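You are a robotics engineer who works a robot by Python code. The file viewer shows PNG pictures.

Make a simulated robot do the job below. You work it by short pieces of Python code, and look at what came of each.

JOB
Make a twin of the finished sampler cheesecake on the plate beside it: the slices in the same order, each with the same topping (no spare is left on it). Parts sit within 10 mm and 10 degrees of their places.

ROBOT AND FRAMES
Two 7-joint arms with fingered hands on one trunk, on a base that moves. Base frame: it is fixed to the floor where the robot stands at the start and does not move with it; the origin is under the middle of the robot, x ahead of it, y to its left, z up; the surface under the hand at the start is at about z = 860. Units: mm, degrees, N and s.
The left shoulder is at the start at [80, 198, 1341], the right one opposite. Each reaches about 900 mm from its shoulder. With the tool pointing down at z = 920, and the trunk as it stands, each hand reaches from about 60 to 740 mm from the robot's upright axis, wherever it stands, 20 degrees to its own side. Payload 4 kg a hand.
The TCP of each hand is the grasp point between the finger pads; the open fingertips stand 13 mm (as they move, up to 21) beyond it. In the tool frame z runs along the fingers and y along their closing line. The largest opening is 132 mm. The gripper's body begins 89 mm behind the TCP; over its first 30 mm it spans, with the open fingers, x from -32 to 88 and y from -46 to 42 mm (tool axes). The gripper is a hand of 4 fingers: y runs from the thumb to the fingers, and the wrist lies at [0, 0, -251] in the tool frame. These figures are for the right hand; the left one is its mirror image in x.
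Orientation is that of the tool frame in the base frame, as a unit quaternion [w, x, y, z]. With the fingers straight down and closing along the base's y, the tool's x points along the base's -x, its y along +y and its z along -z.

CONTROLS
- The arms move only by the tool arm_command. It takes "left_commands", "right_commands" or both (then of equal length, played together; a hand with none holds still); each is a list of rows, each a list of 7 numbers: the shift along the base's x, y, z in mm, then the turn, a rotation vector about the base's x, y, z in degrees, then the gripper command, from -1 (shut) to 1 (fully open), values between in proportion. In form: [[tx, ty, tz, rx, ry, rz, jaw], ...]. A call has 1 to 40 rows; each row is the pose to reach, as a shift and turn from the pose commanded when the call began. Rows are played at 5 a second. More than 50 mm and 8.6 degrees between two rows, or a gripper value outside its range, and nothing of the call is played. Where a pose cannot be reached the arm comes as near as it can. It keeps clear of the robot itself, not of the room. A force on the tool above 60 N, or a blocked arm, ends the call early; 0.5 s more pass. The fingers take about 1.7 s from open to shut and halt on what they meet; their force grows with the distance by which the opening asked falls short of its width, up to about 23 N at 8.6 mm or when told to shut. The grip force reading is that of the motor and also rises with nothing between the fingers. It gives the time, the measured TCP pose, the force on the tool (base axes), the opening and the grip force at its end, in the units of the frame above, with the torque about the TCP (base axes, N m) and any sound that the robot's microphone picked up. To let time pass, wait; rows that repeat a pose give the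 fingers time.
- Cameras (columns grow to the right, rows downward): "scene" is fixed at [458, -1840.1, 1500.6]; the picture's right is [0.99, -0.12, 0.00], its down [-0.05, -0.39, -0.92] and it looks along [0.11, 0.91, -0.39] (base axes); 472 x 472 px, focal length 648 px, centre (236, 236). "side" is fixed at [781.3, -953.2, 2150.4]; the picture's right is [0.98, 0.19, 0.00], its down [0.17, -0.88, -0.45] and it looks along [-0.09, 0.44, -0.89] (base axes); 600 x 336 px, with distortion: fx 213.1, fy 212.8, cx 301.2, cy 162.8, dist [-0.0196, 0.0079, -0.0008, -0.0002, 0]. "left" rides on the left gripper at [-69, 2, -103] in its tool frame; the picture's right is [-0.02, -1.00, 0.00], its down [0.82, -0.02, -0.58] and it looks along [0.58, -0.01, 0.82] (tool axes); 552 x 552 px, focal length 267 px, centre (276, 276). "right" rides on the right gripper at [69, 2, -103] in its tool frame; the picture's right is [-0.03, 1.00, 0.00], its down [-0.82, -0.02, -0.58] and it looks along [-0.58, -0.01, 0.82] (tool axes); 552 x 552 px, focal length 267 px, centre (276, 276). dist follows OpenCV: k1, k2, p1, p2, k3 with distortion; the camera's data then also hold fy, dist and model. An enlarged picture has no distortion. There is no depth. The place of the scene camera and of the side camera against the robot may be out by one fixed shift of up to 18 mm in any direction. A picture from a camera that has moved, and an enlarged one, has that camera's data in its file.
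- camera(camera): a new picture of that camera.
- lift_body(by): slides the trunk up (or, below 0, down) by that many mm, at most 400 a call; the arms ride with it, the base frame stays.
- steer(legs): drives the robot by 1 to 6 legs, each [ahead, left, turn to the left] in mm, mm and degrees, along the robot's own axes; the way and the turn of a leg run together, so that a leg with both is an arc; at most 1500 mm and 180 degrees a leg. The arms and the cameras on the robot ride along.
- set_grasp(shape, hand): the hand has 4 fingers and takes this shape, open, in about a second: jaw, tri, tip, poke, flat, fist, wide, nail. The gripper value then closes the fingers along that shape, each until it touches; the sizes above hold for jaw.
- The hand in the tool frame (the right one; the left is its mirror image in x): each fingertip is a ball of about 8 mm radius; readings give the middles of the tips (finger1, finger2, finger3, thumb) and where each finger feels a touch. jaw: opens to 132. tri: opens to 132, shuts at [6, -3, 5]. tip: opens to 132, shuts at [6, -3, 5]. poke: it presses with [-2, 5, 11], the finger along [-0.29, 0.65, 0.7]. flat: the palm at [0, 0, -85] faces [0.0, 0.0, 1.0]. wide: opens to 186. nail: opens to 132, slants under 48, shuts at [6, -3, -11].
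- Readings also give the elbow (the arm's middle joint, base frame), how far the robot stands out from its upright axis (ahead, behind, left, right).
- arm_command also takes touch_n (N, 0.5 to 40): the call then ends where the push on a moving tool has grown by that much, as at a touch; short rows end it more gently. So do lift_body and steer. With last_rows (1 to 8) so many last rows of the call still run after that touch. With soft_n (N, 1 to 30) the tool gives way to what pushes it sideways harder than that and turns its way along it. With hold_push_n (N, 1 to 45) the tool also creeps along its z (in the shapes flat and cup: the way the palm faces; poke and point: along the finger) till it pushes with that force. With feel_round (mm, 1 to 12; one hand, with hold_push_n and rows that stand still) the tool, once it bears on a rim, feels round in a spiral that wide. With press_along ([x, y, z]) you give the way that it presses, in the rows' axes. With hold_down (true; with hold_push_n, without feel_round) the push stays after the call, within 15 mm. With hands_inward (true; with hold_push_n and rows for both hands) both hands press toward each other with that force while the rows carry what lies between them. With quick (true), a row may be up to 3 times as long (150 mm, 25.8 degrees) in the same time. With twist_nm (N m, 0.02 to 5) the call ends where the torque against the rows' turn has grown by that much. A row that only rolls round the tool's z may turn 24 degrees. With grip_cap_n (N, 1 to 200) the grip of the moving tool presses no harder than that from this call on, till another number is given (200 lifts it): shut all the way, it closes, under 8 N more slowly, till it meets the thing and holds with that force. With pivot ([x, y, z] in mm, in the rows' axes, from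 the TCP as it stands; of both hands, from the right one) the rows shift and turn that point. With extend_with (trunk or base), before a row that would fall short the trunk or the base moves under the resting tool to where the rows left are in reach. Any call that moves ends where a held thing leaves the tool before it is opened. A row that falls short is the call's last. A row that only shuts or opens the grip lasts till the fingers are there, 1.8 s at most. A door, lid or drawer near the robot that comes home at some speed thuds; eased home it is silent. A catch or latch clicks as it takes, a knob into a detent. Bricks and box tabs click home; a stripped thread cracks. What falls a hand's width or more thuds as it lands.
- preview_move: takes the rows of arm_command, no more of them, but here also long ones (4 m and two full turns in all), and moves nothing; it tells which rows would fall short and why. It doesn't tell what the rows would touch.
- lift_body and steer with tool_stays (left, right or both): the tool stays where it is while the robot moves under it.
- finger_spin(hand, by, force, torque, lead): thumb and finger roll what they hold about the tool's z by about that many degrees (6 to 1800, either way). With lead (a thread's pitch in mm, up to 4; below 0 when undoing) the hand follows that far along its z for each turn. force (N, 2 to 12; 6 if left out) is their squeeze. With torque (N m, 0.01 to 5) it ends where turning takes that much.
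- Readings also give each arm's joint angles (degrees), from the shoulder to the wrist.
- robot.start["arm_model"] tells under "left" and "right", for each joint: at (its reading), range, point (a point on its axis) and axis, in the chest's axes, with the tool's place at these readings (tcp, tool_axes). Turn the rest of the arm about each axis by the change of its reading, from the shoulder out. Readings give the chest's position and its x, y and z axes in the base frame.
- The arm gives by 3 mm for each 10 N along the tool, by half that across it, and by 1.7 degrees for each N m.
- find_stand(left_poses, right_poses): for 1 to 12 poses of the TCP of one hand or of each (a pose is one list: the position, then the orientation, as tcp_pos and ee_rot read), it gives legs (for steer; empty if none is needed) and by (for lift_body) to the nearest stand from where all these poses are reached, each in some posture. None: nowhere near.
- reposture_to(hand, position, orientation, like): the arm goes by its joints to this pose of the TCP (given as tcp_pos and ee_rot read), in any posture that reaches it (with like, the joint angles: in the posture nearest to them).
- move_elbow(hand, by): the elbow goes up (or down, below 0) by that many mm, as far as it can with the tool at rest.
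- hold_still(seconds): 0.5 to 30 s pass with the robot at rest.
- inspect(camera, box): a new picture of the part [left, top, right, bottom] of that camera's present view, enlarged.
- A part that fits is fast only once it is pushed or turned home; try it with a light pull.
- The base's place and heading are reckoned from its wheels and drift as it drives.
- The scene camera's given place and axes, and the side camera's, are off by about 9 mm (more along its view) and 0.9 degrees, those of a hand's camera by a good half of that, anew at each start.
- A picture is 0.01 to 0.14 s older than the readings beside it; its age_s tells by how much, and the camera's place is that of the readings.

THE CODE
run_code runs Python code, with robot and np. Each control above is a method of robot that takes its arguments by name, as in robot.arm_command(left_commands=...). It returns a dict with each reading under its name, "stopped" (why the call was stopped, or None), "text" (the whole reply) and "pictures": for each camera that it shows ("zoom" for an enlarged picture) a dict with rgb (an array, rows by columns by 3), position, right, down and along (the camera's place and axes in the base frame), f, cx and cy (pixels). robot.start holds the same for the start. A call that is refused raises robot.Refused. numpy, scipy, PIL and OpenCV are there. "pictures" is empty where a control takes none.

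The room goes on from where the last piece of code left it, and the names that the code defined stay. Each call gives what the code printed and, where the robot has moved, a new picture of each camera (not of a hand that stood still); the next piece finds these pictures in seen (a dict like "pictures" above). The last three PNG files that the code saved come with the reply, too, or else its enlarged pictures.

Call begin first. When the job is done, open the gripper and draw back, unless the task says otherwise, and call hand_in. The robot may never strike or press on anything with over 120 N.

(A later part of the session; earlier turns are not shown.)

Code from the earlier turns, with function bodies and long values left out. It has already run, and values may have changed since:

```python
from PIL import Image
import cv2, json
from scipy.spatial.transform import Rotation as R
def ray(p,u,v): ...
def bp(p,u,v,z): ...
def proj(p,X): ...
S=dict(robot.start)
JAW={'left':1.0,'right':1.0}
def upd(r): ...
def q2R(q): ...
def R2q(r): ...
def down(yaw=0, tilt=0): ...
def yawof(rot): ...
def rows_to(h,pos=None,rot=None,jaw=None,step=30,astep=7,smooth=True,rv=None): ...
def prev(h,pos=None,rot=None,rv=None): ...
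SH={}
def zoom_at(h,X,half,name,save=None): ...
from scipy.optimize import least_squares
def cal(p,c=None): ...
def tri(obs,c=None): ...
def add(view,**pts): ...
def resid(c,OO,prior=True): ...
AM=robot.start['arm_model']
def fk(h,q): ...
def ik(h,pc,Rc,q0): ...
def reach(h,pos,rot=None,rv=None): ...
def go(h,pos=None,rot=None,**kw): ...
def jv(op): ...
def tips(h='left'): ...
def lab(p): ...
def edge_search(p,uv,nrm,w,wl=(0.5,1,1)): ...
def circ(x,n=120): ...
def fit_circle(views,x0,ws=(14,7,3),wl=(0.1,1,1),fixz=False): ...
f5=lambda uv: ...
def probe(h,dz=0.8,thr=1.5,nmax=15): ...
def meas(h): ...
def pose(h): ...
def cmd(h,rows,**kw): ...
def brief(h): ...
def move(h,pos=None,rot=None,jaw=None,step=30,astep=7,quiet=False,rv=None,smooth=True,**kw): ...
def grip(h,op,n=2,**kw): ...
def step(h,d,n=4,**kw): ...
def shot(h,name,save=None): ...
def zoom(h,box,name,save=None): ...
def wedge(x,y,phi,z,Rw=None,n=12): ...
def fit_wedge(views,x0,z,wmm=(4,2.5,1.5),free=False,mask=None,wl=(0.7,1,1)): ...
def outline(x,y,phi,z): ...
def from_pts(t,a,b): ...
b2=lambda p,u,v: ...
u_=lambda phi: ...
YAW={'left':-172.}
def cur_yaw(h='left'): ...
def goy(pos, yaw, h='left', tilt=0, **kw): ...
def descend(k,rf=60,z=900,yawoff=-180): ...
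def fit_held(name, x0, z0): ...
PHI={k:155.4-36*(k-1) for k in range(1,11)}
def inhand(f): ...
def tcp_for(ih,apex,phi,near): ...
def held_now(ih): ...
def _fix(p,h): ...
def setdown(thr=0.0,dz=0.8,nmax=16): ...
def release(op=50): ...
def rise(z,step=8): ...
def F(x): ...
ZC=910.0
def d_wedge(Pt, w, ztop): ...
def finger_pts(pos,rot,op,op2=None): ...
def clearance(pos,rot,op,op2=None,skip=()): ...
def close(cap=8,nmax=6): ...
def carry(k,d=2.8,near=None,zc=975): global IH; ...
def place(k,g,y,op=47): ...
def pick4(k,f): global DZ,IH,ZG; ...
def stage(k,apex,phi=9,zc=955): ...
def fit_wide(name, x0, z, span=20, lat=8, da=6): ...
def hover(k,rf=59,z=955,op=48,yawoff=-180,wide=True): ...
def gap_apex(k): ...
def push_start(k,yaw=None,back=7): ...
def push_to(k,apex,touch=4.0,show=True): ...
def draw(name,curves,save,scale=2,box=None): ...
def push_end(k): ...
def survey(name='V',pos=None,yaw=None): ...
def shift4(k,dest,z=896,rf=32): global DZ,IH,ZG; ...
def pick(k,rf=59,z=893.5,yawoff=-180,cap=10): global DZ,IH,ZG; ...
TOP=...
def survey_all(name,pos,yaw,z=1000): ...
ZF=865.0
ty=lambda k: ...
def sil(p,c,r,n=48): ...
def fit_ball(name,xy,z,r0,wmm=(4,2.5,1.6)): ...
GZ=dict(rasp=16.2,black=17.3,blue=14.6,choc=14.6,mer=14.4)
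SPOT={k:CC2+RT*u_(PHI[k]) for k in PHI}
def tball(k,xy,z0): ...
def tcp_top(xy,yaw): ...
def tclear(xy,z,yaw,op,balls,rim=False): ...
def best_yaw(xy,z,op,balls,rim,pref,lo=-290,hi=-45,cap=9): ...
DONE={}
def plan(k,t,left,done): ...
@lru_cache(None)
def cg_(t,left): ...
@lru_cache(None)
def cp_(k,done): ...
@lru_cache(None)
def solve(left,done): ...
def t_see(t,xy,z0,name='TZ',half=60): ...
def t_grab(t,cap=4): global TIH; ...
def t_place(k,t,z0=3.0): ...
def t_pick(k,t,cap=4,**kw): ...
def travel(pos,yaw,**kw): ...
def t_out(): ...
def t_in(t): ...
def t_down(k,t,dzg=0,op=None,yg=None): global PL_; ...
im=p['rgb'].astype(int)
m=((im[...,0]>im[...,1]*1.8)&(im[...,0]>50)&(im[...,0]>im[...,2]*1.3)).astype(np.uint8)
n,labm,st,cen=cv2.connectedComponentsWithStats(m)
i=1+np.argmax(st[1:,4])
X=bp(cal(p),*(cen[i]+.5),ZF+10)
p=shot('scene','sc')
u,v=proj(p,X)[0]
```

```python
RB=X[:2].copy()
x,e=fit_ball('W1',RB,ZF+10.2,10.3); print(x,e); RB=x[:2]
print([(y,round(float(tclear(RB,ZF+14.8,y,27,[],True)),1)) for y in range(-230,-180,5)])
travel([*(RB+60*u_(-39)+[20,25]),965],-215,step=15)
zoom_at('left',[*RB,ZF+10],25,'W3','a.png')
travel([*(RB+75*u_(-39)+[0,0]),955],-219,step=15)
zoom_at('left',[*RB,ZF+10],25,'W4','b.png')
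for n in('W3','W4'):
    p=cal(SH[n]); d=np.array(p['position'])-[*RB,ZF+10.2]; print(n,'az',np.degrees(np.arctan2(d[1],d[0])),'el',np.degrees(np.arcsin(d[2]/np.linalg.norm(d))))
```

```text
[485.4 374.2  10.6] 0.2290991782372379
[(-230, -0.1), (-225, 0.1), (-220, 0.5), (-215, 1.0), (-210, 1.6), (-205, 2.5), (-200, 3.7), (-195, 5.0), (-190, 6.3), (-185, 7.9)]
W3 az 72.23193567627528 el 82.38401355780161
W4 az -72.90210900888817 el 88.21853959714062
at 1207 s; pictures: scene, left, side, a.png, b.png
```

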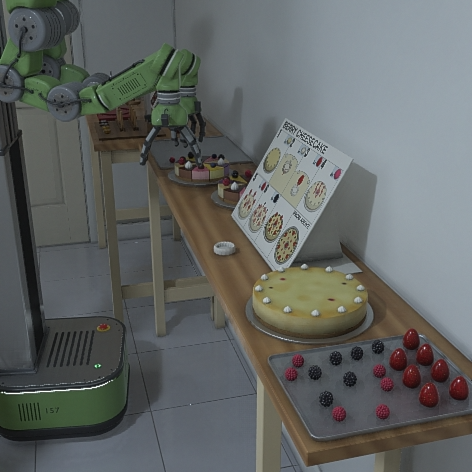

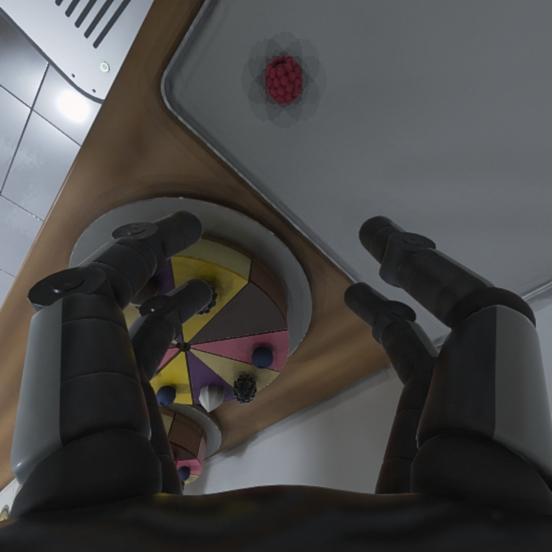

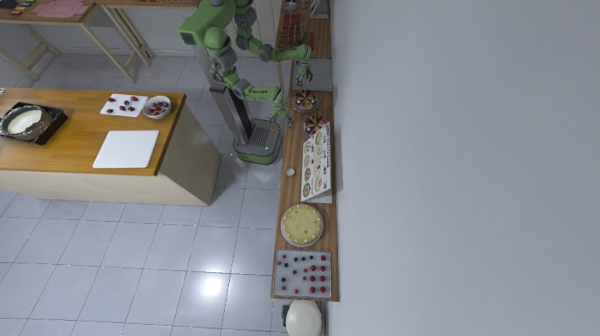

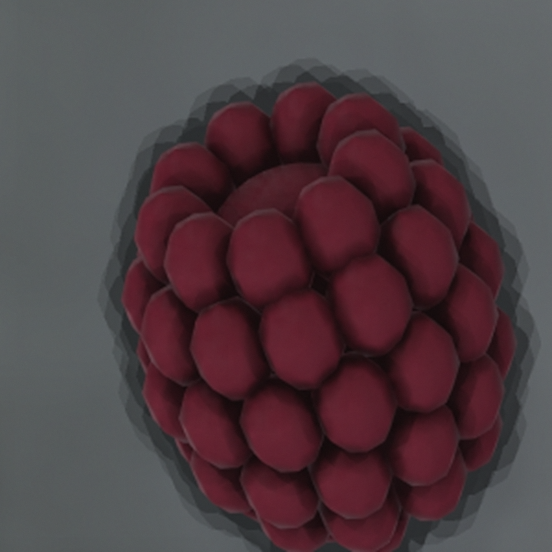

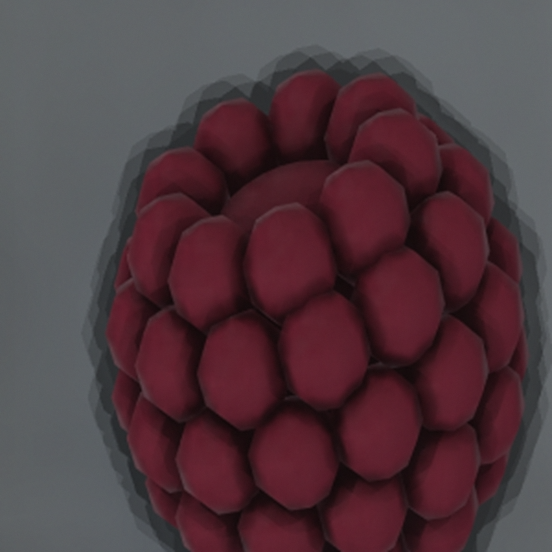

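```python
def ring(x,n=9):
    az,el=np.radians(x[3:5]); nn=np.array([np.cos(el)*np.cos(az),np.cos(el)*np.sin(az),np.sin(el)])
    a=np.array([-np.sin(az),np.cos(az),0]); b=np.cross(nn,a); t=np.radians(x[6])+np.sign(x[7])*np.arange(n)*2*np.pi/n
    return x[:3]+x[5]*(np.outer(np.cos(t),a)+np.outer(np.sin(t),b))
RU={'W4':[(187,178),(235,140),(305,112),(372,108),(397,150),(363,210),(290,260),(215,272),(168,235)],'W3':[(190,175),(240,138),(302,118),(358,130),(372,168),(336,222),(270,260),(202,262),(172,222)]}
for n in RU:
    best=None
    for sg in(1,-1):
        for ph in range(0,360,60):
            s=least_squares(lambda y:np.r_[(proj(cal(SH[n]),ring(np.r_[y,sg]))-RU[n]).ravel(),(y[2]-ZF-13)*5],[*(RB+7*u_(141)),ZF+13,150,25,6,ph])
            if s.x[4]>0 and abs(s.x[3]-150)<60 and(best is None or s.cost<best.cost): best=s
    print(n,best.x,np.std(best.fun))
def pitched(A,th):
    # far pair works, camera on the upper side; the wrist leans toward azimuth A by th
    return down(A-180,-th)
print(pitched(189,60).apply([0,0,1]),pitched(189,60).apply([-1,0,0]))
```

```text
W4 [479.9 376.3 878.  162.1  31.3   5.7 324.3] 4.329422256559034
W3 [479.6 376.1 878.  161.4  31.3   5.7 325.3] 2.75172122272924
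[ 0.9  0.1 -0.5] [0.5 0.1 0.9]
at 1207 s; pictures: none, as the robot has not moved
```

```python
FARP=np.array([18,0,5.]); NEARP=np.array([-18,0,5.])
def chain(q):
    m=AM['left']; out=[]
    for j in range(7):
        p=np.array(m['point'][j],float)
        for i in range(j-1,-1,-1):
            a=np.array(m['axis'][i]);a=a/np.linalg.norm(a);c=np.array(m['point'][i]); p=c+R.from_rotvec(a*(q[i]-m['at'][i]),degrees=True).apply(p-c)
        out.append(p+S['chest position'])
    return np.array(out)
for B in([620,520],[660,560]):
  for A in(189,170,150,210):
    q=np.array([15,-10,75,40,55,-140,9+135.+A-189 if A<200 else 160]); res=[]
    for th in(0,20,40,60,70,80):
        rot=pitched(A,th); tcp=np.array([*B,876])-rot.apply(FARP)
        q,e=ik('left',tcp-np.array(S['chest position']),rot.as_matrix(),q); res.append('%d:%.0f'%(th,e))
    print(B,A,res,q.round(),'elbow',chain(q)[3].round(),'wrist',chain(q)[5].round())
```

```text
[620, 520] 189 ['0:0', '20:0', '40:0', '60:0', '70:0', '80:0'] [ 21. -20.  11.  91.  85. -14.  10.] elbow [  97.  375. 1019.] wrist [374. 481. 938.]
[620, 520] 170 ['0:0', '20:0', '40:0', '60:0', '70:0', '80:0'] [ 36. -19.  23.  76.  99. -53.  10.] elbow [ 137.  388. 1025.] wrist [375. 563. 938.]
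[620, 520] 150 ['0:0', '20:0', '40:0', '60:0', '70:0', '80:0'] [ 44.  -8.  31.  55. 108. -86.  15.] elbow [ 196.  444. 1041.] wrist [404. 645. 938.]
[620, 520] 210 ['0:0', '20:0', '40:0', '60:0', '70:0', '80:10'] [  2.  -7. -12. 105. -62. -32. 172.] elbow [ 102.  391. 1011.] wrist [404. 403. 952.]
[660, 560] 189 ['0:0', '20:0', '40:0', '60:0', '70:0', '80:0'] [ 25.  -9.   7.  85.  85. -19.  12.] elbow [ 145.  393. 1014.] wrist [414. 521. 938.]
[660, 560] 170 ['0:0', '20:0', '40:0', '60:0', '70:0', '80:0'] [ 38.  -7.  18.  69. 100. -55.  11.] elbow [ 181.  423. 1024.] wrist [415. 603. 938.]
[660, 560] 150 ['0:0', '20:0', '40:0', '60:0', '70:0', '80:0'] [ 44.   7.  22.  45. 109. -86.  12.] elbow [ 240.  486. 1053.] wrist [444. 685. 938.]
[660, 560] 210 ['0:0', '20:0', '40:0', '60:0', '70:0', '80:4'] [  9.   1. -12.  96. -66. -25. 172.] elbow [ 147.  393. 1009.] wrist [444. 438. 945.]
at 1207 s; pictures: none, as the robot has not moved
```

```python
x1,e=fit_ball('W4',RB,ZF+10.2,10.3);x2,e=fit_ball('W3',RB,ZF+10.2,10.3); print(RB,x1,x2)
HY=-18.0
travel([570,440,968],-120,step=20); travel([550,420,960],HY,step=20,jaw=jv(28))
far_tcp=lambda xy,yaw:np.array(xy)+18*u_(yaw)
travel([*far_tcp(RB,HY),915],HY,step=12); grip('left',28)
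x,e,im1=t_see('rasp1',RB,ZF-0.8,half=40); print(x,e); RB=(RB+x[:2])/2
travel([*far_tcp(RB,HY),897],HY,step=6)
goy([*far_tcp(RB,HY),ZF+14.7],HY,step=2.5,touch_n=2.5)
x,e,im2=t_see('rasp1',RB,ZF-0.8,half=50); print(x,e)
off=x[:2]-(pose('left')[0][:2]-18*u_(HY)); print(off@u_(HY+180),off@u_(HY+90))
Image.fromarray(np.hstack([im1,im2])).save('a.png')
```

```text
[485.4 374.2] [485.8 374.3  10.3] [485.9 374.1  10.6]
[486.4 374.3  10.4] 0.3460878908762436
l t 1220.1 est [502.7 368.9 879.9] meas [502.  369.4 880.4] yaw -17.9 F [0.3, 0.6, -0.3] op 25.7 gf 0.1 J [  -4  -34   83   51   43 -124  119] 
[485.9 373.8  10.5] 0.2777396944622322
-0.45655724803925235 -0.5433275760576735
at 1220 s; pictures: scene, left, side, a.png
```

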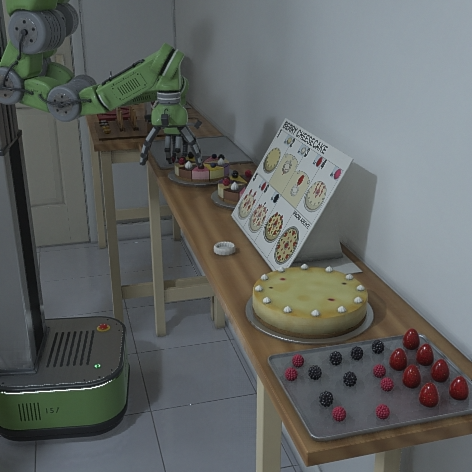

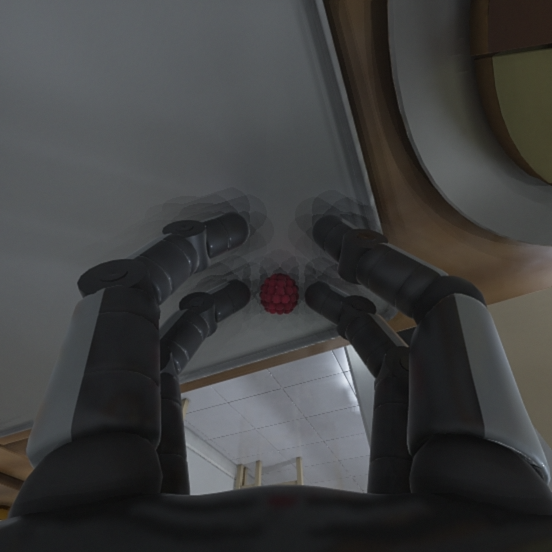

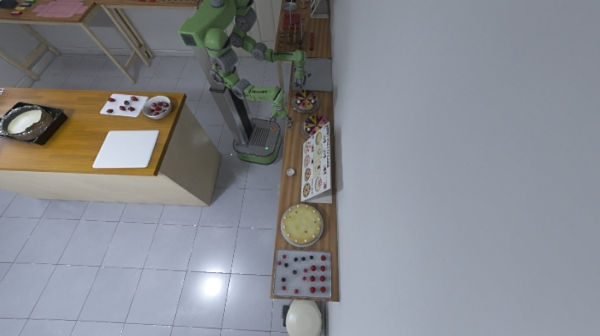

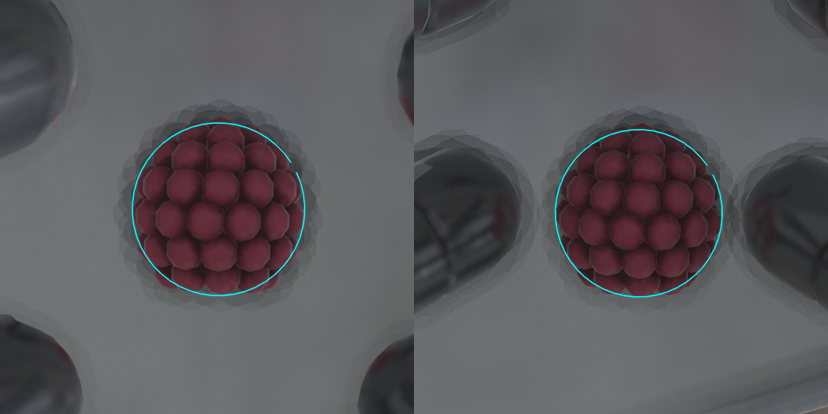

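```python
step('left',[*(-0.5*u_(HY+90)-0.4*u_(HY)),-0.2],4)
assert close(4,nmax=8)
ZGB=pose('left')[0][2]
def seeheld(name,P=FARP,half=45):
    p,r=pose('left'); c=p+r.apply(P); zoom_at('left',c,half,name); return draw(name,[],None,0.75)
im1=seeheld('X1')
rise(ZGB+12,2); r=upd(robot.hold_still(seconds=2.0)); tips()
im2=seeheld('X2')
assert S['left_fingertips'][1][1]-S['left_fingertips'][2][1]>28
travel([560,430,ZGB+14],HY,step=8)
travel([*far_tcp([585,520],9),ZGB+14],9,step=8,astep=4); tips()
im3=seeheld('X3')
Image.fromarray(np.hstack([im1,im2,im3])).save('a.png')
```

```text
closed 3.7 4.5 [7.5, 17.5, -15.6, -5.5] [None, [18.3, 11.6, 5.1], [18.1, -10.3, 5.2], None] [-0.12, -0.23, -0.11]
l t 1225.3 est [502.9 368.2 892.2] meas [503.8 368.8 893.4] yaw -17.8 F [0.2, 0.5, -0.2] op 3.7 gf 4.4 J [  -4  -35   85   51   44 -126  121] 
jaw open 3.7 gf 4.1 [[-17.6, 7.5, 5.8], [18.1, 17.5, 5.3], [17.7, -15.6, 5.1], [-19.1, -5.5, 4.9]] {'left_touch': [None, [18.6, 10.4, 5.1], [17.8, -9.8, 5.5], None]}
jaw open 3.7 gf 4.2 [[-17.6, 7.5, 5.8], [18.1, 17.5, 5.3], [17.7, -15.6, 5.1], [-19.1, -5.5, 4.9]] {'left_touch': [None, [17.9, 11.1, 4.5], [17.8, -10.0, 4.6], None]}
at 1234 s; pictures: scene, left, side, a.png
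```

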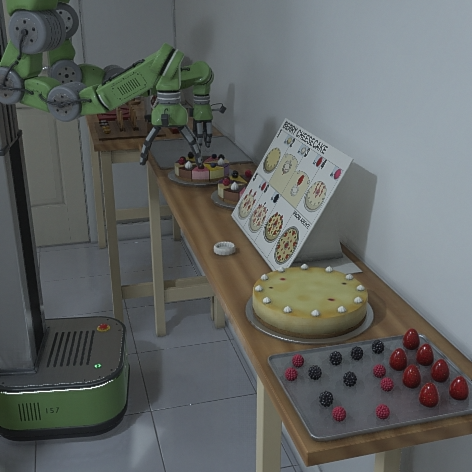

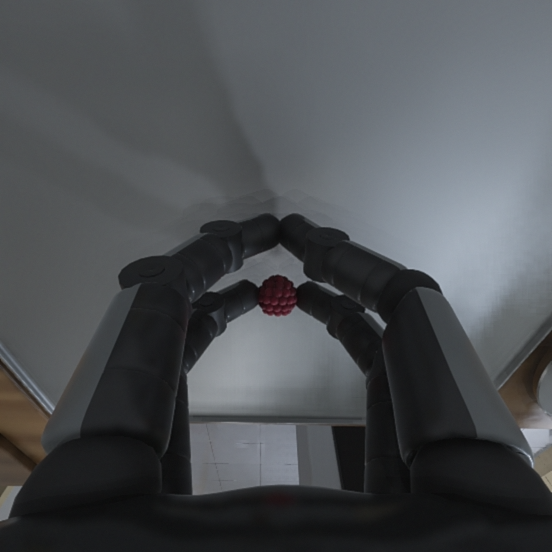

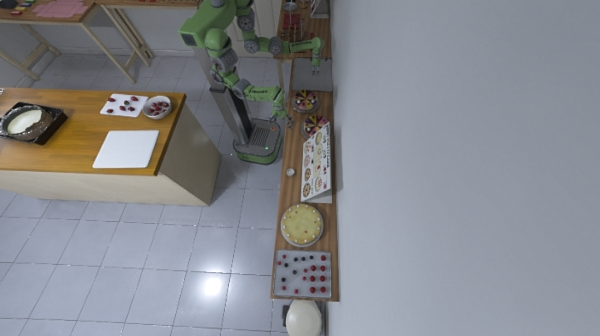

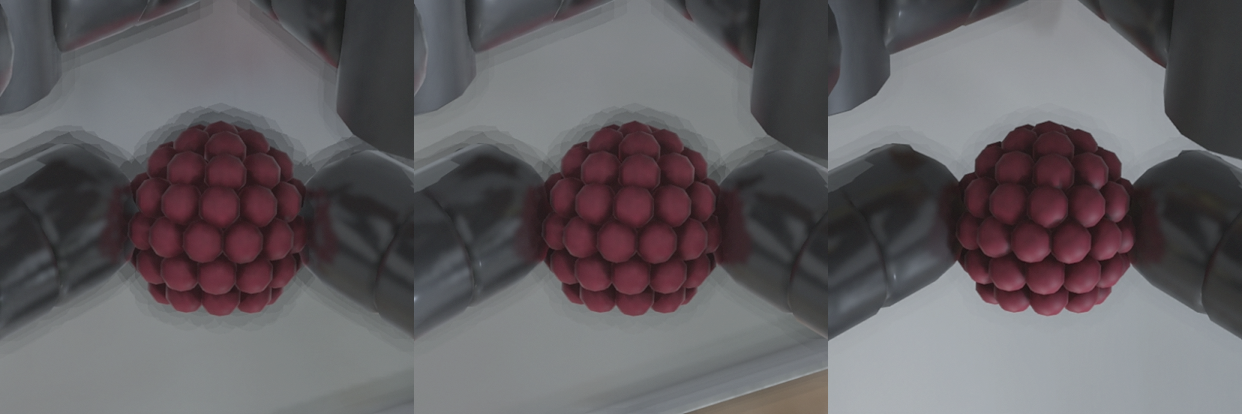

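```python
def pivot_to(c1,rot1,P=FARP,step=8,astep=4,**kw):
    p0,r0=pose('left'); c0=p0+r0.apply(P); rv=(rot1*r0.inv()).as_rotvec(degrees=True)
    n=int(np.ceil(max(np.linalg.norm(np.array(c1)-c0)/step,np.linalg.norm(rv)/astep,1))); assert n<=38
    rows=[]
    for s_ in np.arange(1,n+1)/n:
        rr=R.from_rotvec(rv*s_,degrees=True); t=c0+(np.array(c1)-c0)*s_-(rr*r0).apply(P)
        rows.append([*map(float,t-p0),*map(float,rv*s_),JAW['left']])
    rows.append(rows[-1])
    ok=robot.preview_move(left_commands=rows)['text'].split('\n')[0]
    if not ok.startswith('every'): raise RuntimeError(ok)
    r=cmd('left',rows,**kw); p,rr=pose('left'); print('pinch',p+rr.apply(P),'pitch %.1f'%np.degrees(np.arccos(-rr.apply([0,0,1])[2])),np.round(S['left_joint angles']),'elbow',S['left_elbow'],S['left_ft_force'],r['stopped'])
    return r
def sideview(save='b.png'):
    p=shot('scene','sc');u,v=proj(p,[480,510,940])[0]; zoom('scene',[u-75,v-75,u+75,v+75],'sz',save)
pivot_to([600,525,900],pitched(189,30))
pivot_to([635,535,905],pitched(189,60)); tips()
sideview(); Image.fromarray(seeheld('X4')).save('a.png')
```

```text
pinch [599.7 525.2 899.9] pitch 30.0 [ 18. -28.  70.  62.  30. -89. 107.] elbow [196.0, 412.8, 1090.7] [-0.3, -0.4, 1.4] None
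pinch [635.3 534.6 905.2] pitch 60.0 [ 21. -35.  54.  76.  28. -43.  81.] elbow [135.7, 391.2, 1054.9] [-0.1, -0.1, 0.8] None
jaw open 3.5 gf 3.8 [[-17.6, 7.5, 5.8], [18.1, 17.5, 5.3], [17.7, -15.6, 5.1], [-19.1, -5.5, 4.9]] {'left_touch': [None, [17.8, 11.6, 5.7], [17.7, -10.3, 4.5], None]}
at 1239 s; pictures: scene, left, side, b.png, a.png
```

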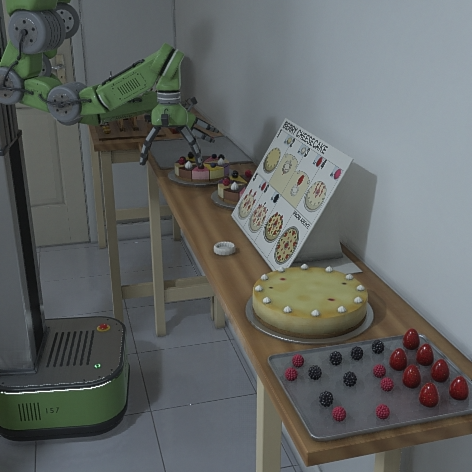

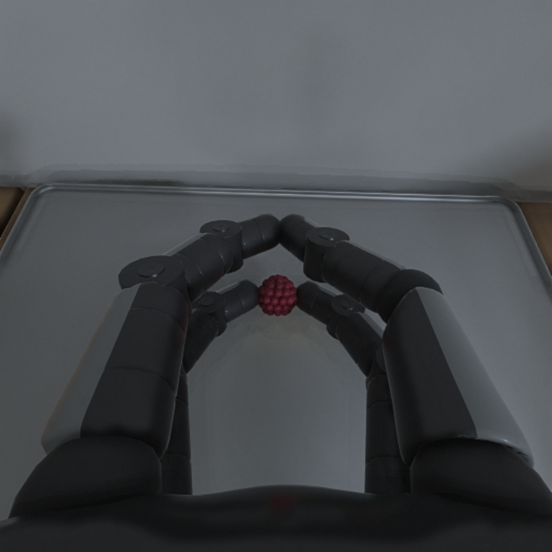

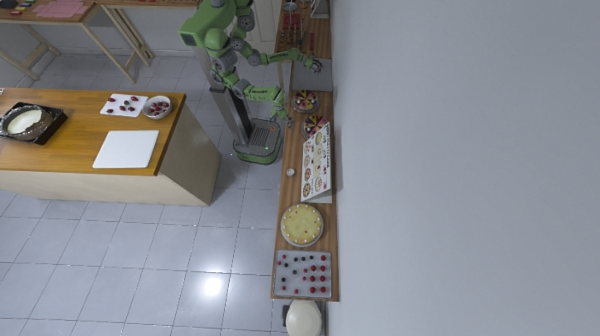

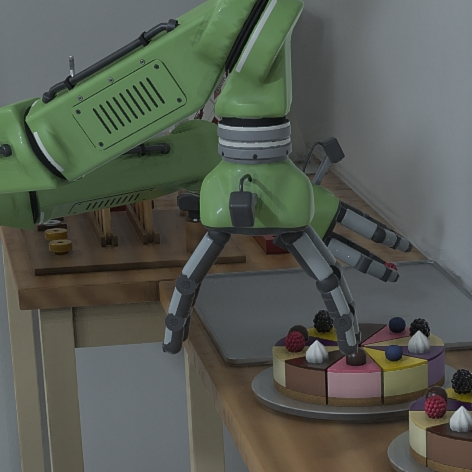

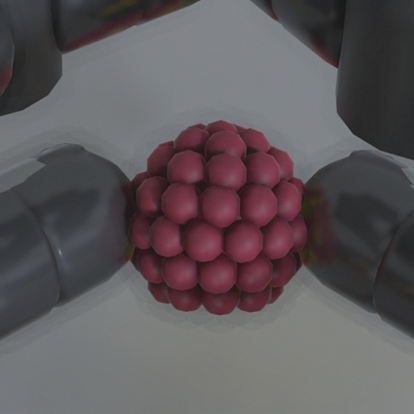

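```python
if reach('right',[330,-340,1010],down(60)):
    move('right',[330,-340,1010],down(60),step=20)
pivot_to([645,540,900],pitched(189,78),step=5,astep=3); tips()
sideview(); Image.fromarray(seeheld('X4')).save('a.png')
```

```text
[ 330 -340 1010] every row is in reach
r t 1242.3 est [ 333.6 -339.4 1009.1] meas [ 333.6 -339.4 1009.1] yaw 60.0 F [0.2, 0.4, 0.7] op 131.9 gf 0.0 J [  60  -24   90   50  110  159 -100] 
pinch [645.  539.9 899.9] pitch 77.9 [ 23. -25.  29.  83.  61. -19.  37.] elbow [122.2, 385.6, 1026.8] [0.5, -0.4, 0.2] None
jaw open 3.5 gf 4.5 [[-17.6, 7.5, 5.8], [18.1, 17.5, 5.3], [17.7, -15.6, 5.1], [-19.1, -5.5, 4.9]] {'left_touch': [None, [17.9, 10.9, 5.4], [17.9, -10.6, 5.4], None]}
at 1244 s; pictures: scene, right, left, side, b.png, a.png
```

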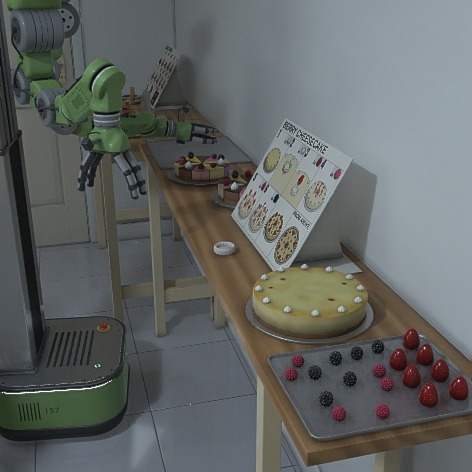

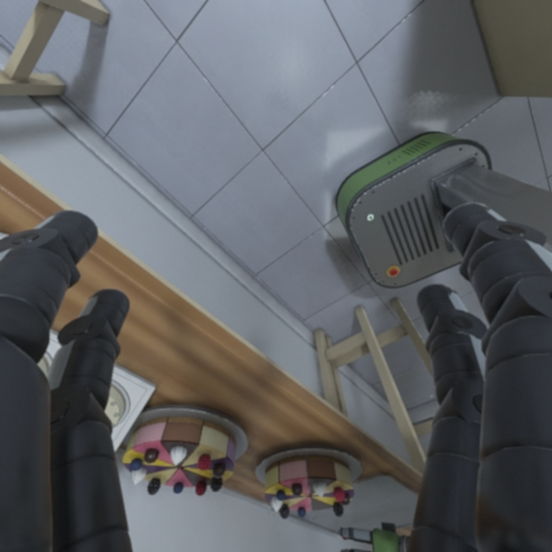

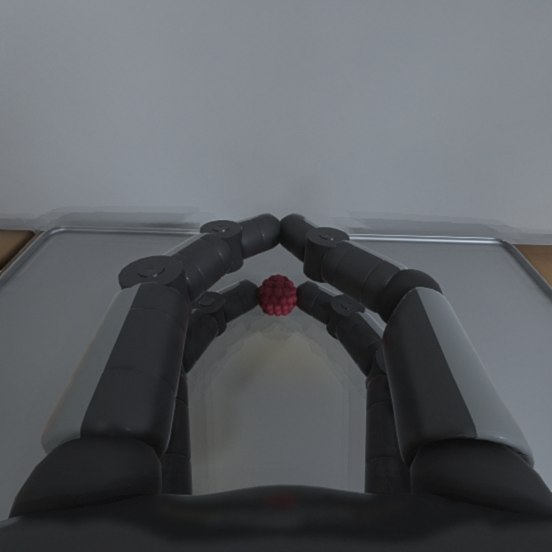

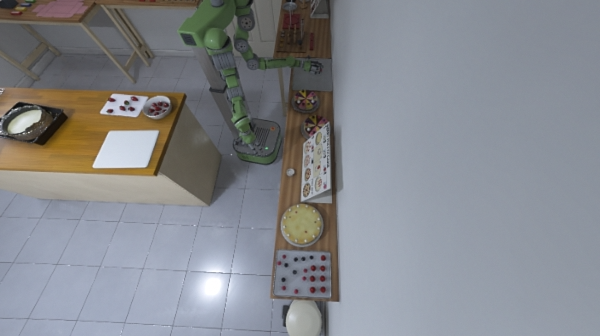

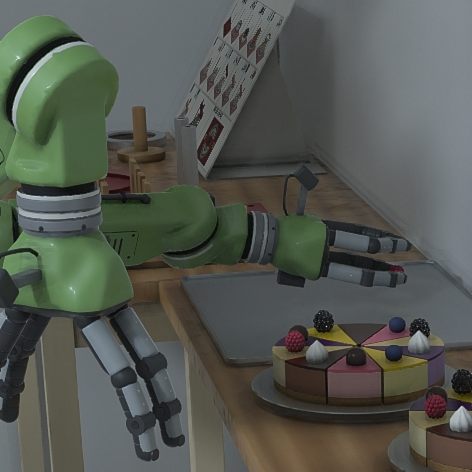

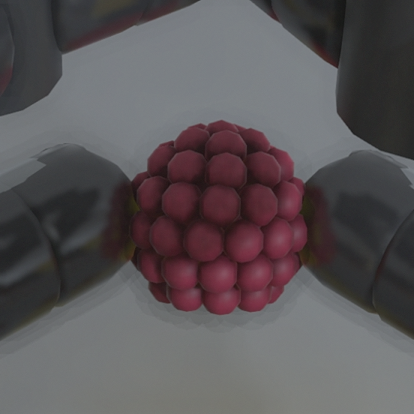

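```python
p=shot('scene','sc');u,v=proj(p,[570,528,905])[0]; z=zoom('scene',[u-35,v-35,u+35,v+35],'sz','b.png')
pt,rr=pose('left')
for loc in([18,0,5],[18,0,-89],[32,0,-89],[50,0,-120],[0,0,-251]): print(loc,pt+rr.apply(loc),proj(z,pt+rr.apply(loc)))
zoom_at('right',[560,528,900],30,'o1','a.png');
```

```text
[18, 0, 5] [645.  539.9 899.9] [[375.7 236.3]]
[18, 0, -89] [554.2 525.6 919.5] [[212.3 212.6]]
[32, 0, -89] [551.3 525.1 905.9] [[207.9 237.4]]
[50, 0, -120] [517.6 519.8 894.7] [[147.5 261.6]]
[0, 0, -251] [401.4 501.4 971. ] [[-74.4 137.4]]
at 1244 s; pictures: b.png, a.png
```

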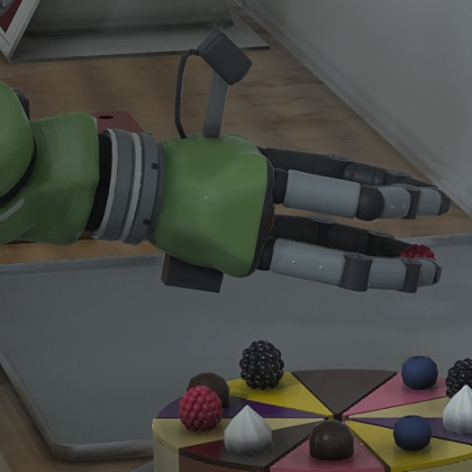

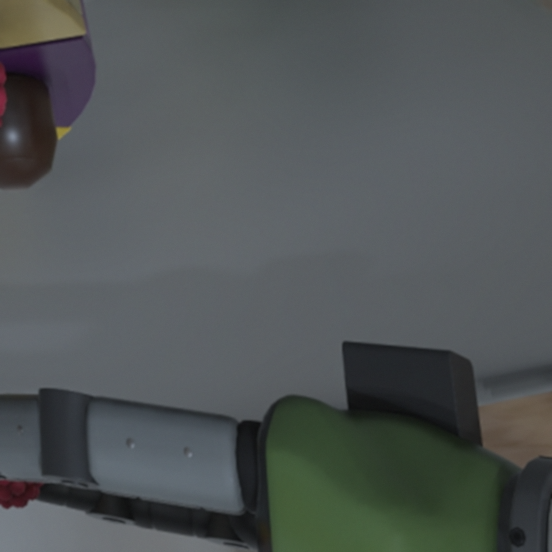

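```python
pivot_to([645,540,886],pitched(189,76),step=3,astep=2,touch_n=2.5)
pivot_to([645,540,879],pitched(189,76),step=1.5,astep=2,touch_n=2.0)
f0=step('left',[0,0,0],6)['left_mean force']; print(f0)
setdown(f0[2]+0.55,dz=0.6,nmax=10)
p_,rr=pose('left'); print(p_+rr.apply(FARP)); tips()
ims=[seeheld('X5')]
p=shot('scene','sc');u,v=proj(p,[590,528,880])[0]; z=zoom('scene',[u-30,v-30,u+30,v+30],'sz','b.png')
Image.fromarray(np.hstack(ims)).save('a.png')
```

```text
pinch [645.  540.2 886. ] pitch 75.9 [ 22. -24.  30.  80.  58. -19.  39.] elbow [125.5, 387.3, 1023.8] [-0.7, 0.1, 0.3] None
pinch [645.  540.1 879.2] pitch 75.9 [ 22. -23.  28.  80.  60. -18.  36.] elbow [123.4, 386.2, 1023.2] [-0.2, -0.2, -0.5] None
[-0.28, 0.03, -0.02]
897.6:-0.3  897.3:-0.1  896.1:0.1  895.4:-0.2  895.0:-0.2  894.3:0.0  893.7:1.1  
[644.9 540.1 875. ]
jaw open 3.5 gf 4.6 [[-17.6, 7.5, 5.8], [18.1, 17.5, 5.3], [17.7, -15.6, 5.1], [-19.1, -5.5, 4.9]] {'left_touch': [None, [17.9, 10.9, 4.8], [17.0, -9.8, 4.9], None]}
at 1256 s; pictures: scene, left, side, b.png, a.png
```

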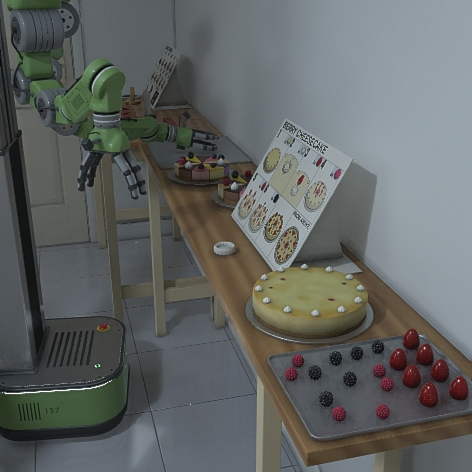

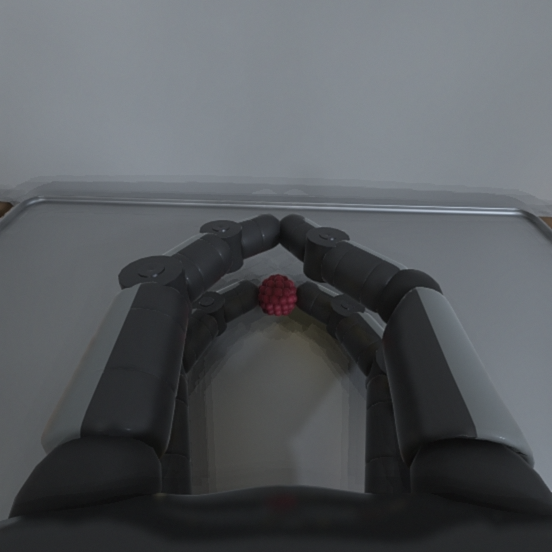

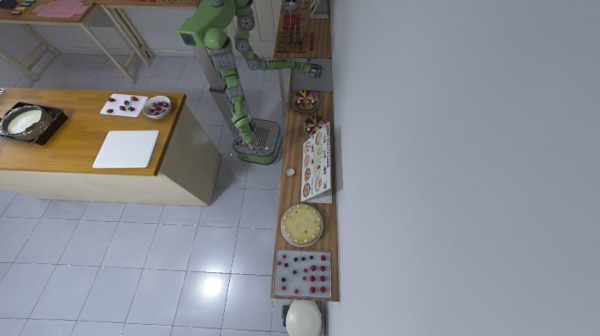

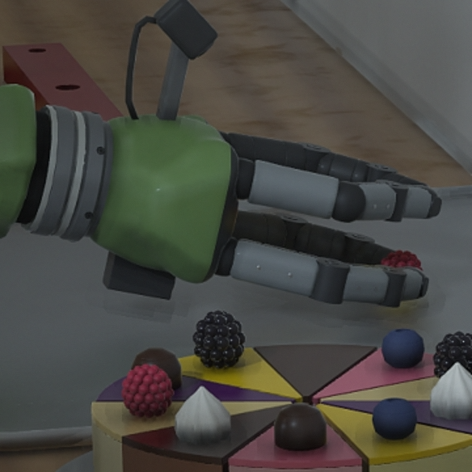

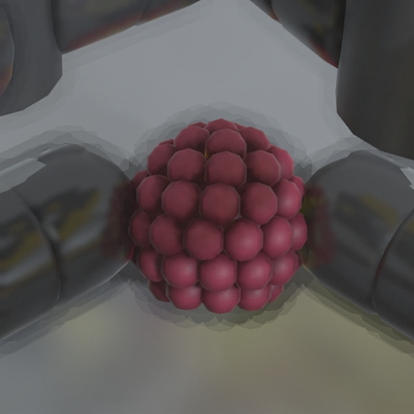

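```python
step('left',[0,0,0.3],3)
ims=[]
for seg in([4,8,12,15,18],[20,22,24],[27,30,30,30]):
    cmd('left',[[0,0,0,0,0,0,jv(o)] for o in seg for _ in(0,1)]); print(S['left_opening'],[q[1] for q in S['left_fingertips']])
    ims.append(seeheld('X6',half=55))
r=upd(robot.hold_still(seconds=2.0)); ims.append(seeheld('X7',half=55))
Image.fromarray(np.vstack([np.hstack(ims[:2]),np.hstack(ims[2:])])).save('a.png')
```

```text
18.5 [17.0, 16.3, -17.1, -16.7]
24.2 [19.0, 19.5, -19.4, -19.7]
29.5 [23.5, 22.9, -22.7, -22.6]
at 1265 s; pictures: scene, left, side, a.png
```

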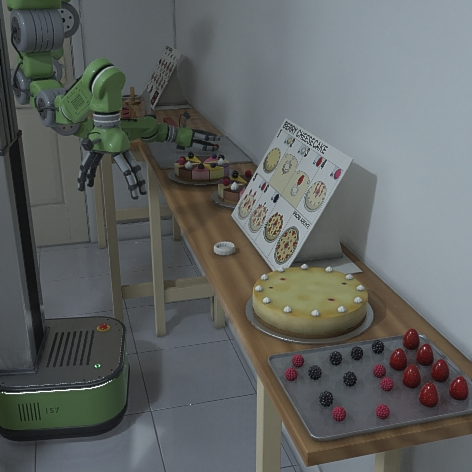

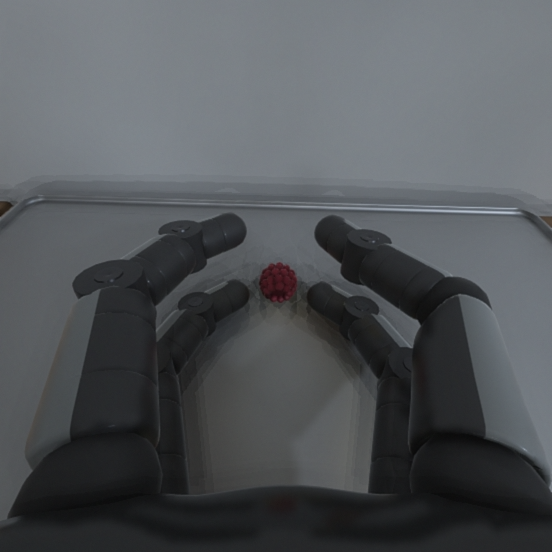

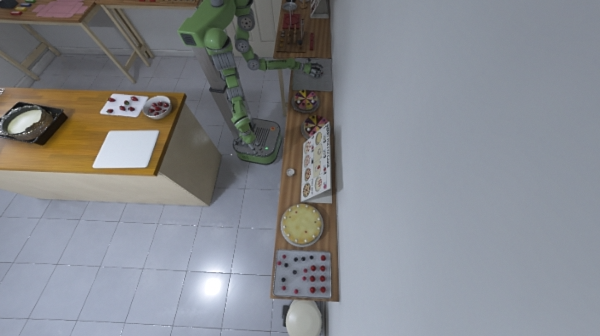

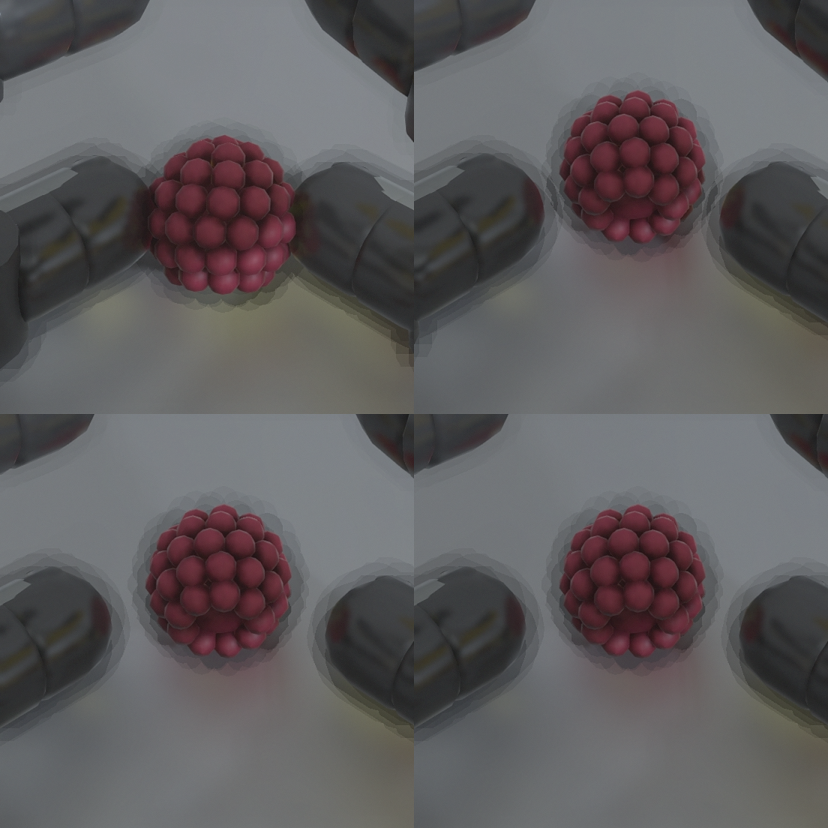

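```python
p=cal(SH['X7']); RB=bp(p,(634-414)/0.75,(582-414)/0.75,ZF+10.2)[:2]; x,e=fit_ball('X7',RB,ZF+10.2,10.3); RB=x[:2]; print(RB,e)
RU={'X7':[((597-414)/.75,(625-414)/.75),((609-414)/.75,(600-414)/.75),((638-414)/.75,(596-414)/.75),((665-414)/.75,(602-414)/.75),((681-414)/.75,(620-414)/.75),((664-414)/.75,(637-414)/.75),((642-414)/.75,(645-414)/.75),((617-414)/.75,(643-414)/.75),((598-414)/.75,(635-414)/.75)]}
def fit_ring(n,uv,az0,el0):
    best=None
    for sg in(1,-1):
        for ph in range(0,360,60):
            s=least_squares(lambda y:np.r_[(proj(cal(SH[n]),ring(np.r_[y,sg]))-uv).ravel(),(y[2]-ZF-10-7*np.sin(np.radians(el0)))*5],[*(RB+7*u_(az0)),ZF+10,az0,el0,6,ph])
            if abs(s.x[3]-az0)<60 and abs(s.x[4]-el0)<40 and(best is None or s.cost<best.cost): best=s
    print(n,best.x,np.std(best.fun)); return best.x
fit_ring('X7',RU['X7'],189,-10)
pivot_to([635,538,910],pitched(189,74),step=4)
pivot_to([600,530,925],pitched(189,35))
pivot_to([575,525,925],pitched(189,0)); YAW['left']=9
grip('left',80,n=2)
zoom_at('left',[*RB,ZF+10],30,'W5','a.png');
```

```text
[652.6 541.4] 0.2634427188306155
X7 [646.4 540.1 873.8 194.7  -0.1   5.9 165.1] 3.3888912595136516
pinch [634.9 537.6 909.9] pitch 74.2 [ 23. -31.  39.  81.  49. -23.  51.] elbow [113.8, 385.6, 1037.0] [-0.2, 0.3, 0.3] None
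pinch [599.9 530.  924.9] pitch 35.0 [ 20. -33.  73.  66.  31. -85. 104.] elbow [180.6, 409.0, 1096.5] [-0.2, 0.1, 0.4] None
pinch [574.8 525.  925. ] pitch 0.0 [  17.   -3.   76.   28.   44. -126.  127.] elbow [295.6, 440.1, 1159.4] [0.2, -0.2, -1.0] None
at 1273 s; pictures: scene, left, side, a.png
```

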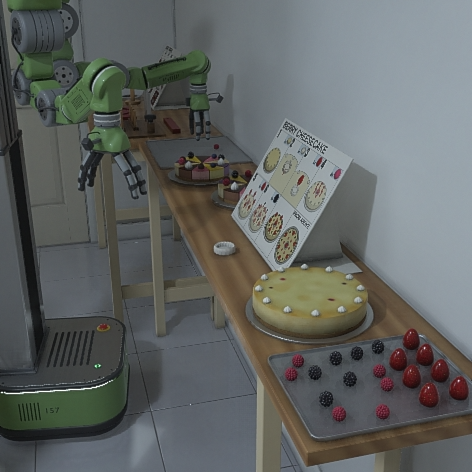

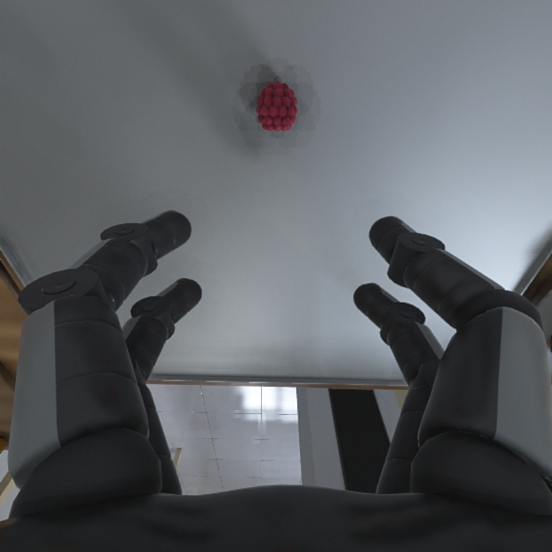

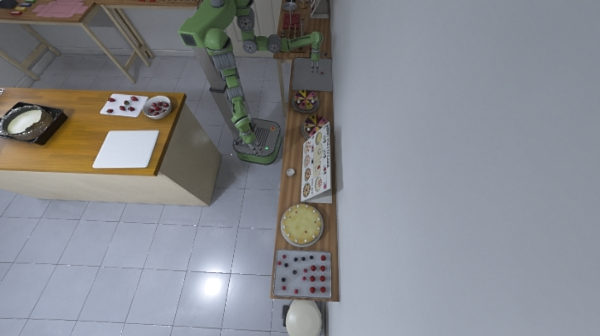

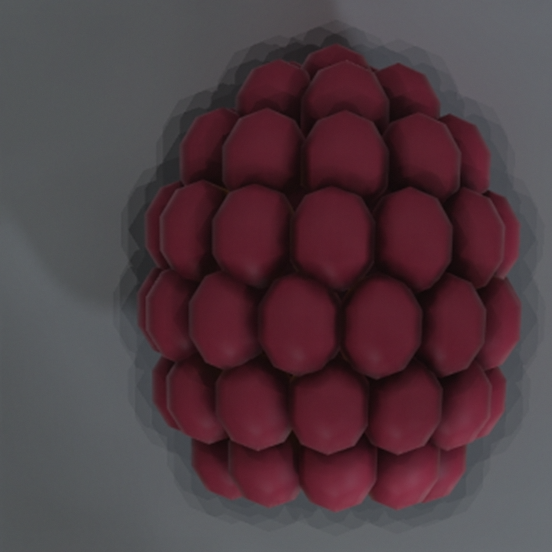

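```python
x,e=fit_ball('W5',RB,ZF+10.2,10.3); print(x,e); RB=x[:2]
travel([600,525,940],-80,step=20,astep=7); travel([640,535,930],-171,step=20,jaw=jv(28))
travel([*tcp_top(RB,-171),912],-171,step=10); grip('left',28)
x,e,im1=t_see('rasp1',RB,ZF-0.8,half=45); print(x,e); RB=(RB+x[:2])/2
travel([*tcp_top(RB,-171),895],-171,step=6)
goy([*tcp_top(RB,-171),ZF+14.7],-171,step=2.5,touch_n=2.5)
x,e,im2=t_see('rasp1',RB,ZF-0.8,half=55); print(x,e)
off=x[:2]-(pose('left')[0][:2]-18*u_(9)); print(off@u_(9),off@u_(-81))
Image.fromarray(np.hstack([im1,im2])).save('a.png')
```

```text
[653.7 540.6  10.5] 0.4814241996116458
[653.9 540.7  10.6] 0.200100022096397
l t 1285.4 est [671.6 543.2 879.6] meas [671.8 542.4 879.2] yaw -171.0 F [-0.1, 0.0, -0.1] op 27.4 gf 0.1 J [  16   29   27   42   42 -121  -55] 
[653.4 540.6  10.6] 0.22091324226933343
-0.43262036924247926 -0.2982404242103934
at 1285 s; pictures: scene, left, side, a.png
```

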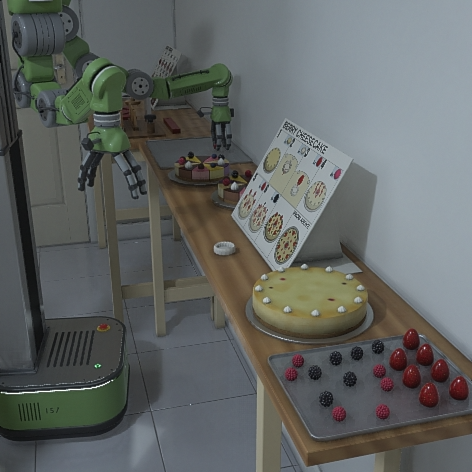

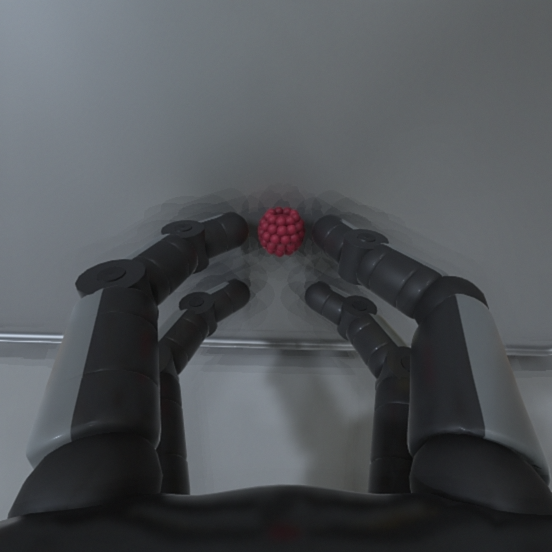

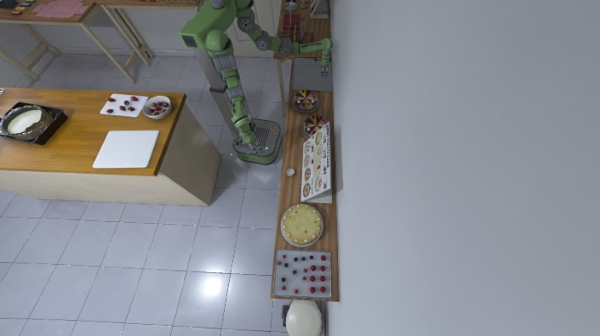

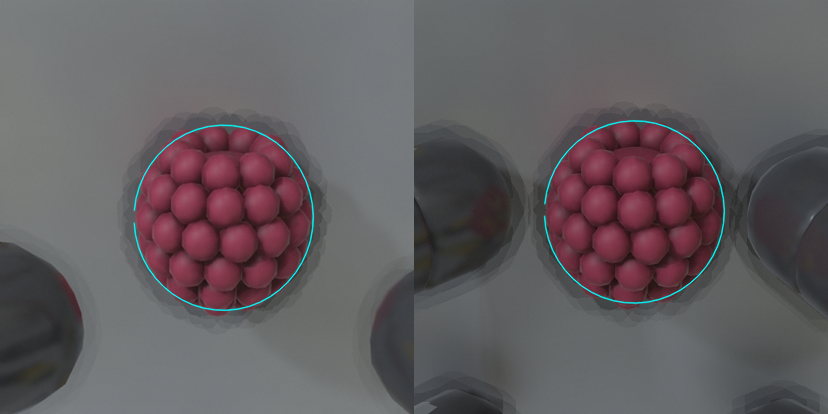

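```python
step('left',[*(-0.6*u_(9)),0],3)
assert close(4,nmax=8)
zg=pose('left')[0][2]; rise(zg+5,2)
travel([*tcp_top([575,525],-171),zg+5],-171,step=8); tips()
travel([*tcp_top([575,525],-171),zg+2],-171,step=1.5)
setdown(0.45,dz=0.6,nmax=8)
cmd('left',[[0,0,0,0,0,0,jv(o)] for o in np.linspace(8,28,10)]+[[0,0,0,0,0,0,jv(28)]]*4)
x,e,im1=t_see('rasp1',[575,525],ZF-0.8,half=55); print(x,e); RB=x[:2]
rise(915,5)
travel([585,520,930],-80,step=20); travel([*far_tcp(RB,9),915],9,step=15); grip('left',28)
x,e,im2=t_see('rasp1',RB,ZF-0.8,half=40); print(x,e); RB=(RB+x[:2])/2
travel([*far_tcp(RB,9),895],9,step=6)
goy([*far_tcp(RB,9),ZF+14.7],9,step=2.5,touch_n=2.5)
x,e,im3=t_see('rasp1',RB,ZF-0.8,half=50); print(x,e)
off=x[:2]-(pose('left')[0][:2]-18*u_(9)); print(off@u_(189),off@u_(99))
Image.fromarray(np.hstack([im1,im2,im3])).save('a.png')
```

```text
closed 9.7 4.0 [17.1, 5.2, -7.8, -16.2] [[-18.5, 10.6, 5.6], None, None, [-18.7, -9.8, 5.9]] [-0.01, 0.05, -0.15]
l t 1289.4 est [671.8 543.6 884.6] meas [671.8 544.  884.5] yaw -171.0 F [-0.2, -0.7, 0.5] op 9.8 gf 4.3 J [  16   29   28   42   42 -122  -54] 
jaw open 9.8 gf 4.1 [[-18.6, 17.1, 4.8], [17.5, 5.2, 4.5], [17.8, -7.8, 5.2], [-19.3, -16.2, 5.0]] {'left_touch': [[-18.5, 10.7, 5.3], None, None, [-20.3, -10.4, 5.0]]}
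881.2:-0.1  880.9:0.0  880.4:-0.1  880.0:1.2  
[574.2 525.   10.6] 0.1787311470069699
l t 1303.9 est [591.9 527.8 914.7] meas [591.5 527.4 913.9] yaw -170.9 F [0.9, -0.1, 0.5] op 28.4 gf 0.1 J [  17    4   52   54   54 -140  -43] 
[573.4 524.8  10.6] 0.22352458013142948
l t 1315.2 est [591.8 527.6 879.8] meas [592.2 527.4 879.9] yaw 8.9 F [0.2, -0.5, 0.0] op 28.4 gf 0.0 J [  17   -3   75   23   39 -117  122] 
[573.9 525.8  10.5] 0.2562756412585001
-0.08417561514426553 1.0515023091660618
at 1315 s; pictures: scene, left, side, a.png
```

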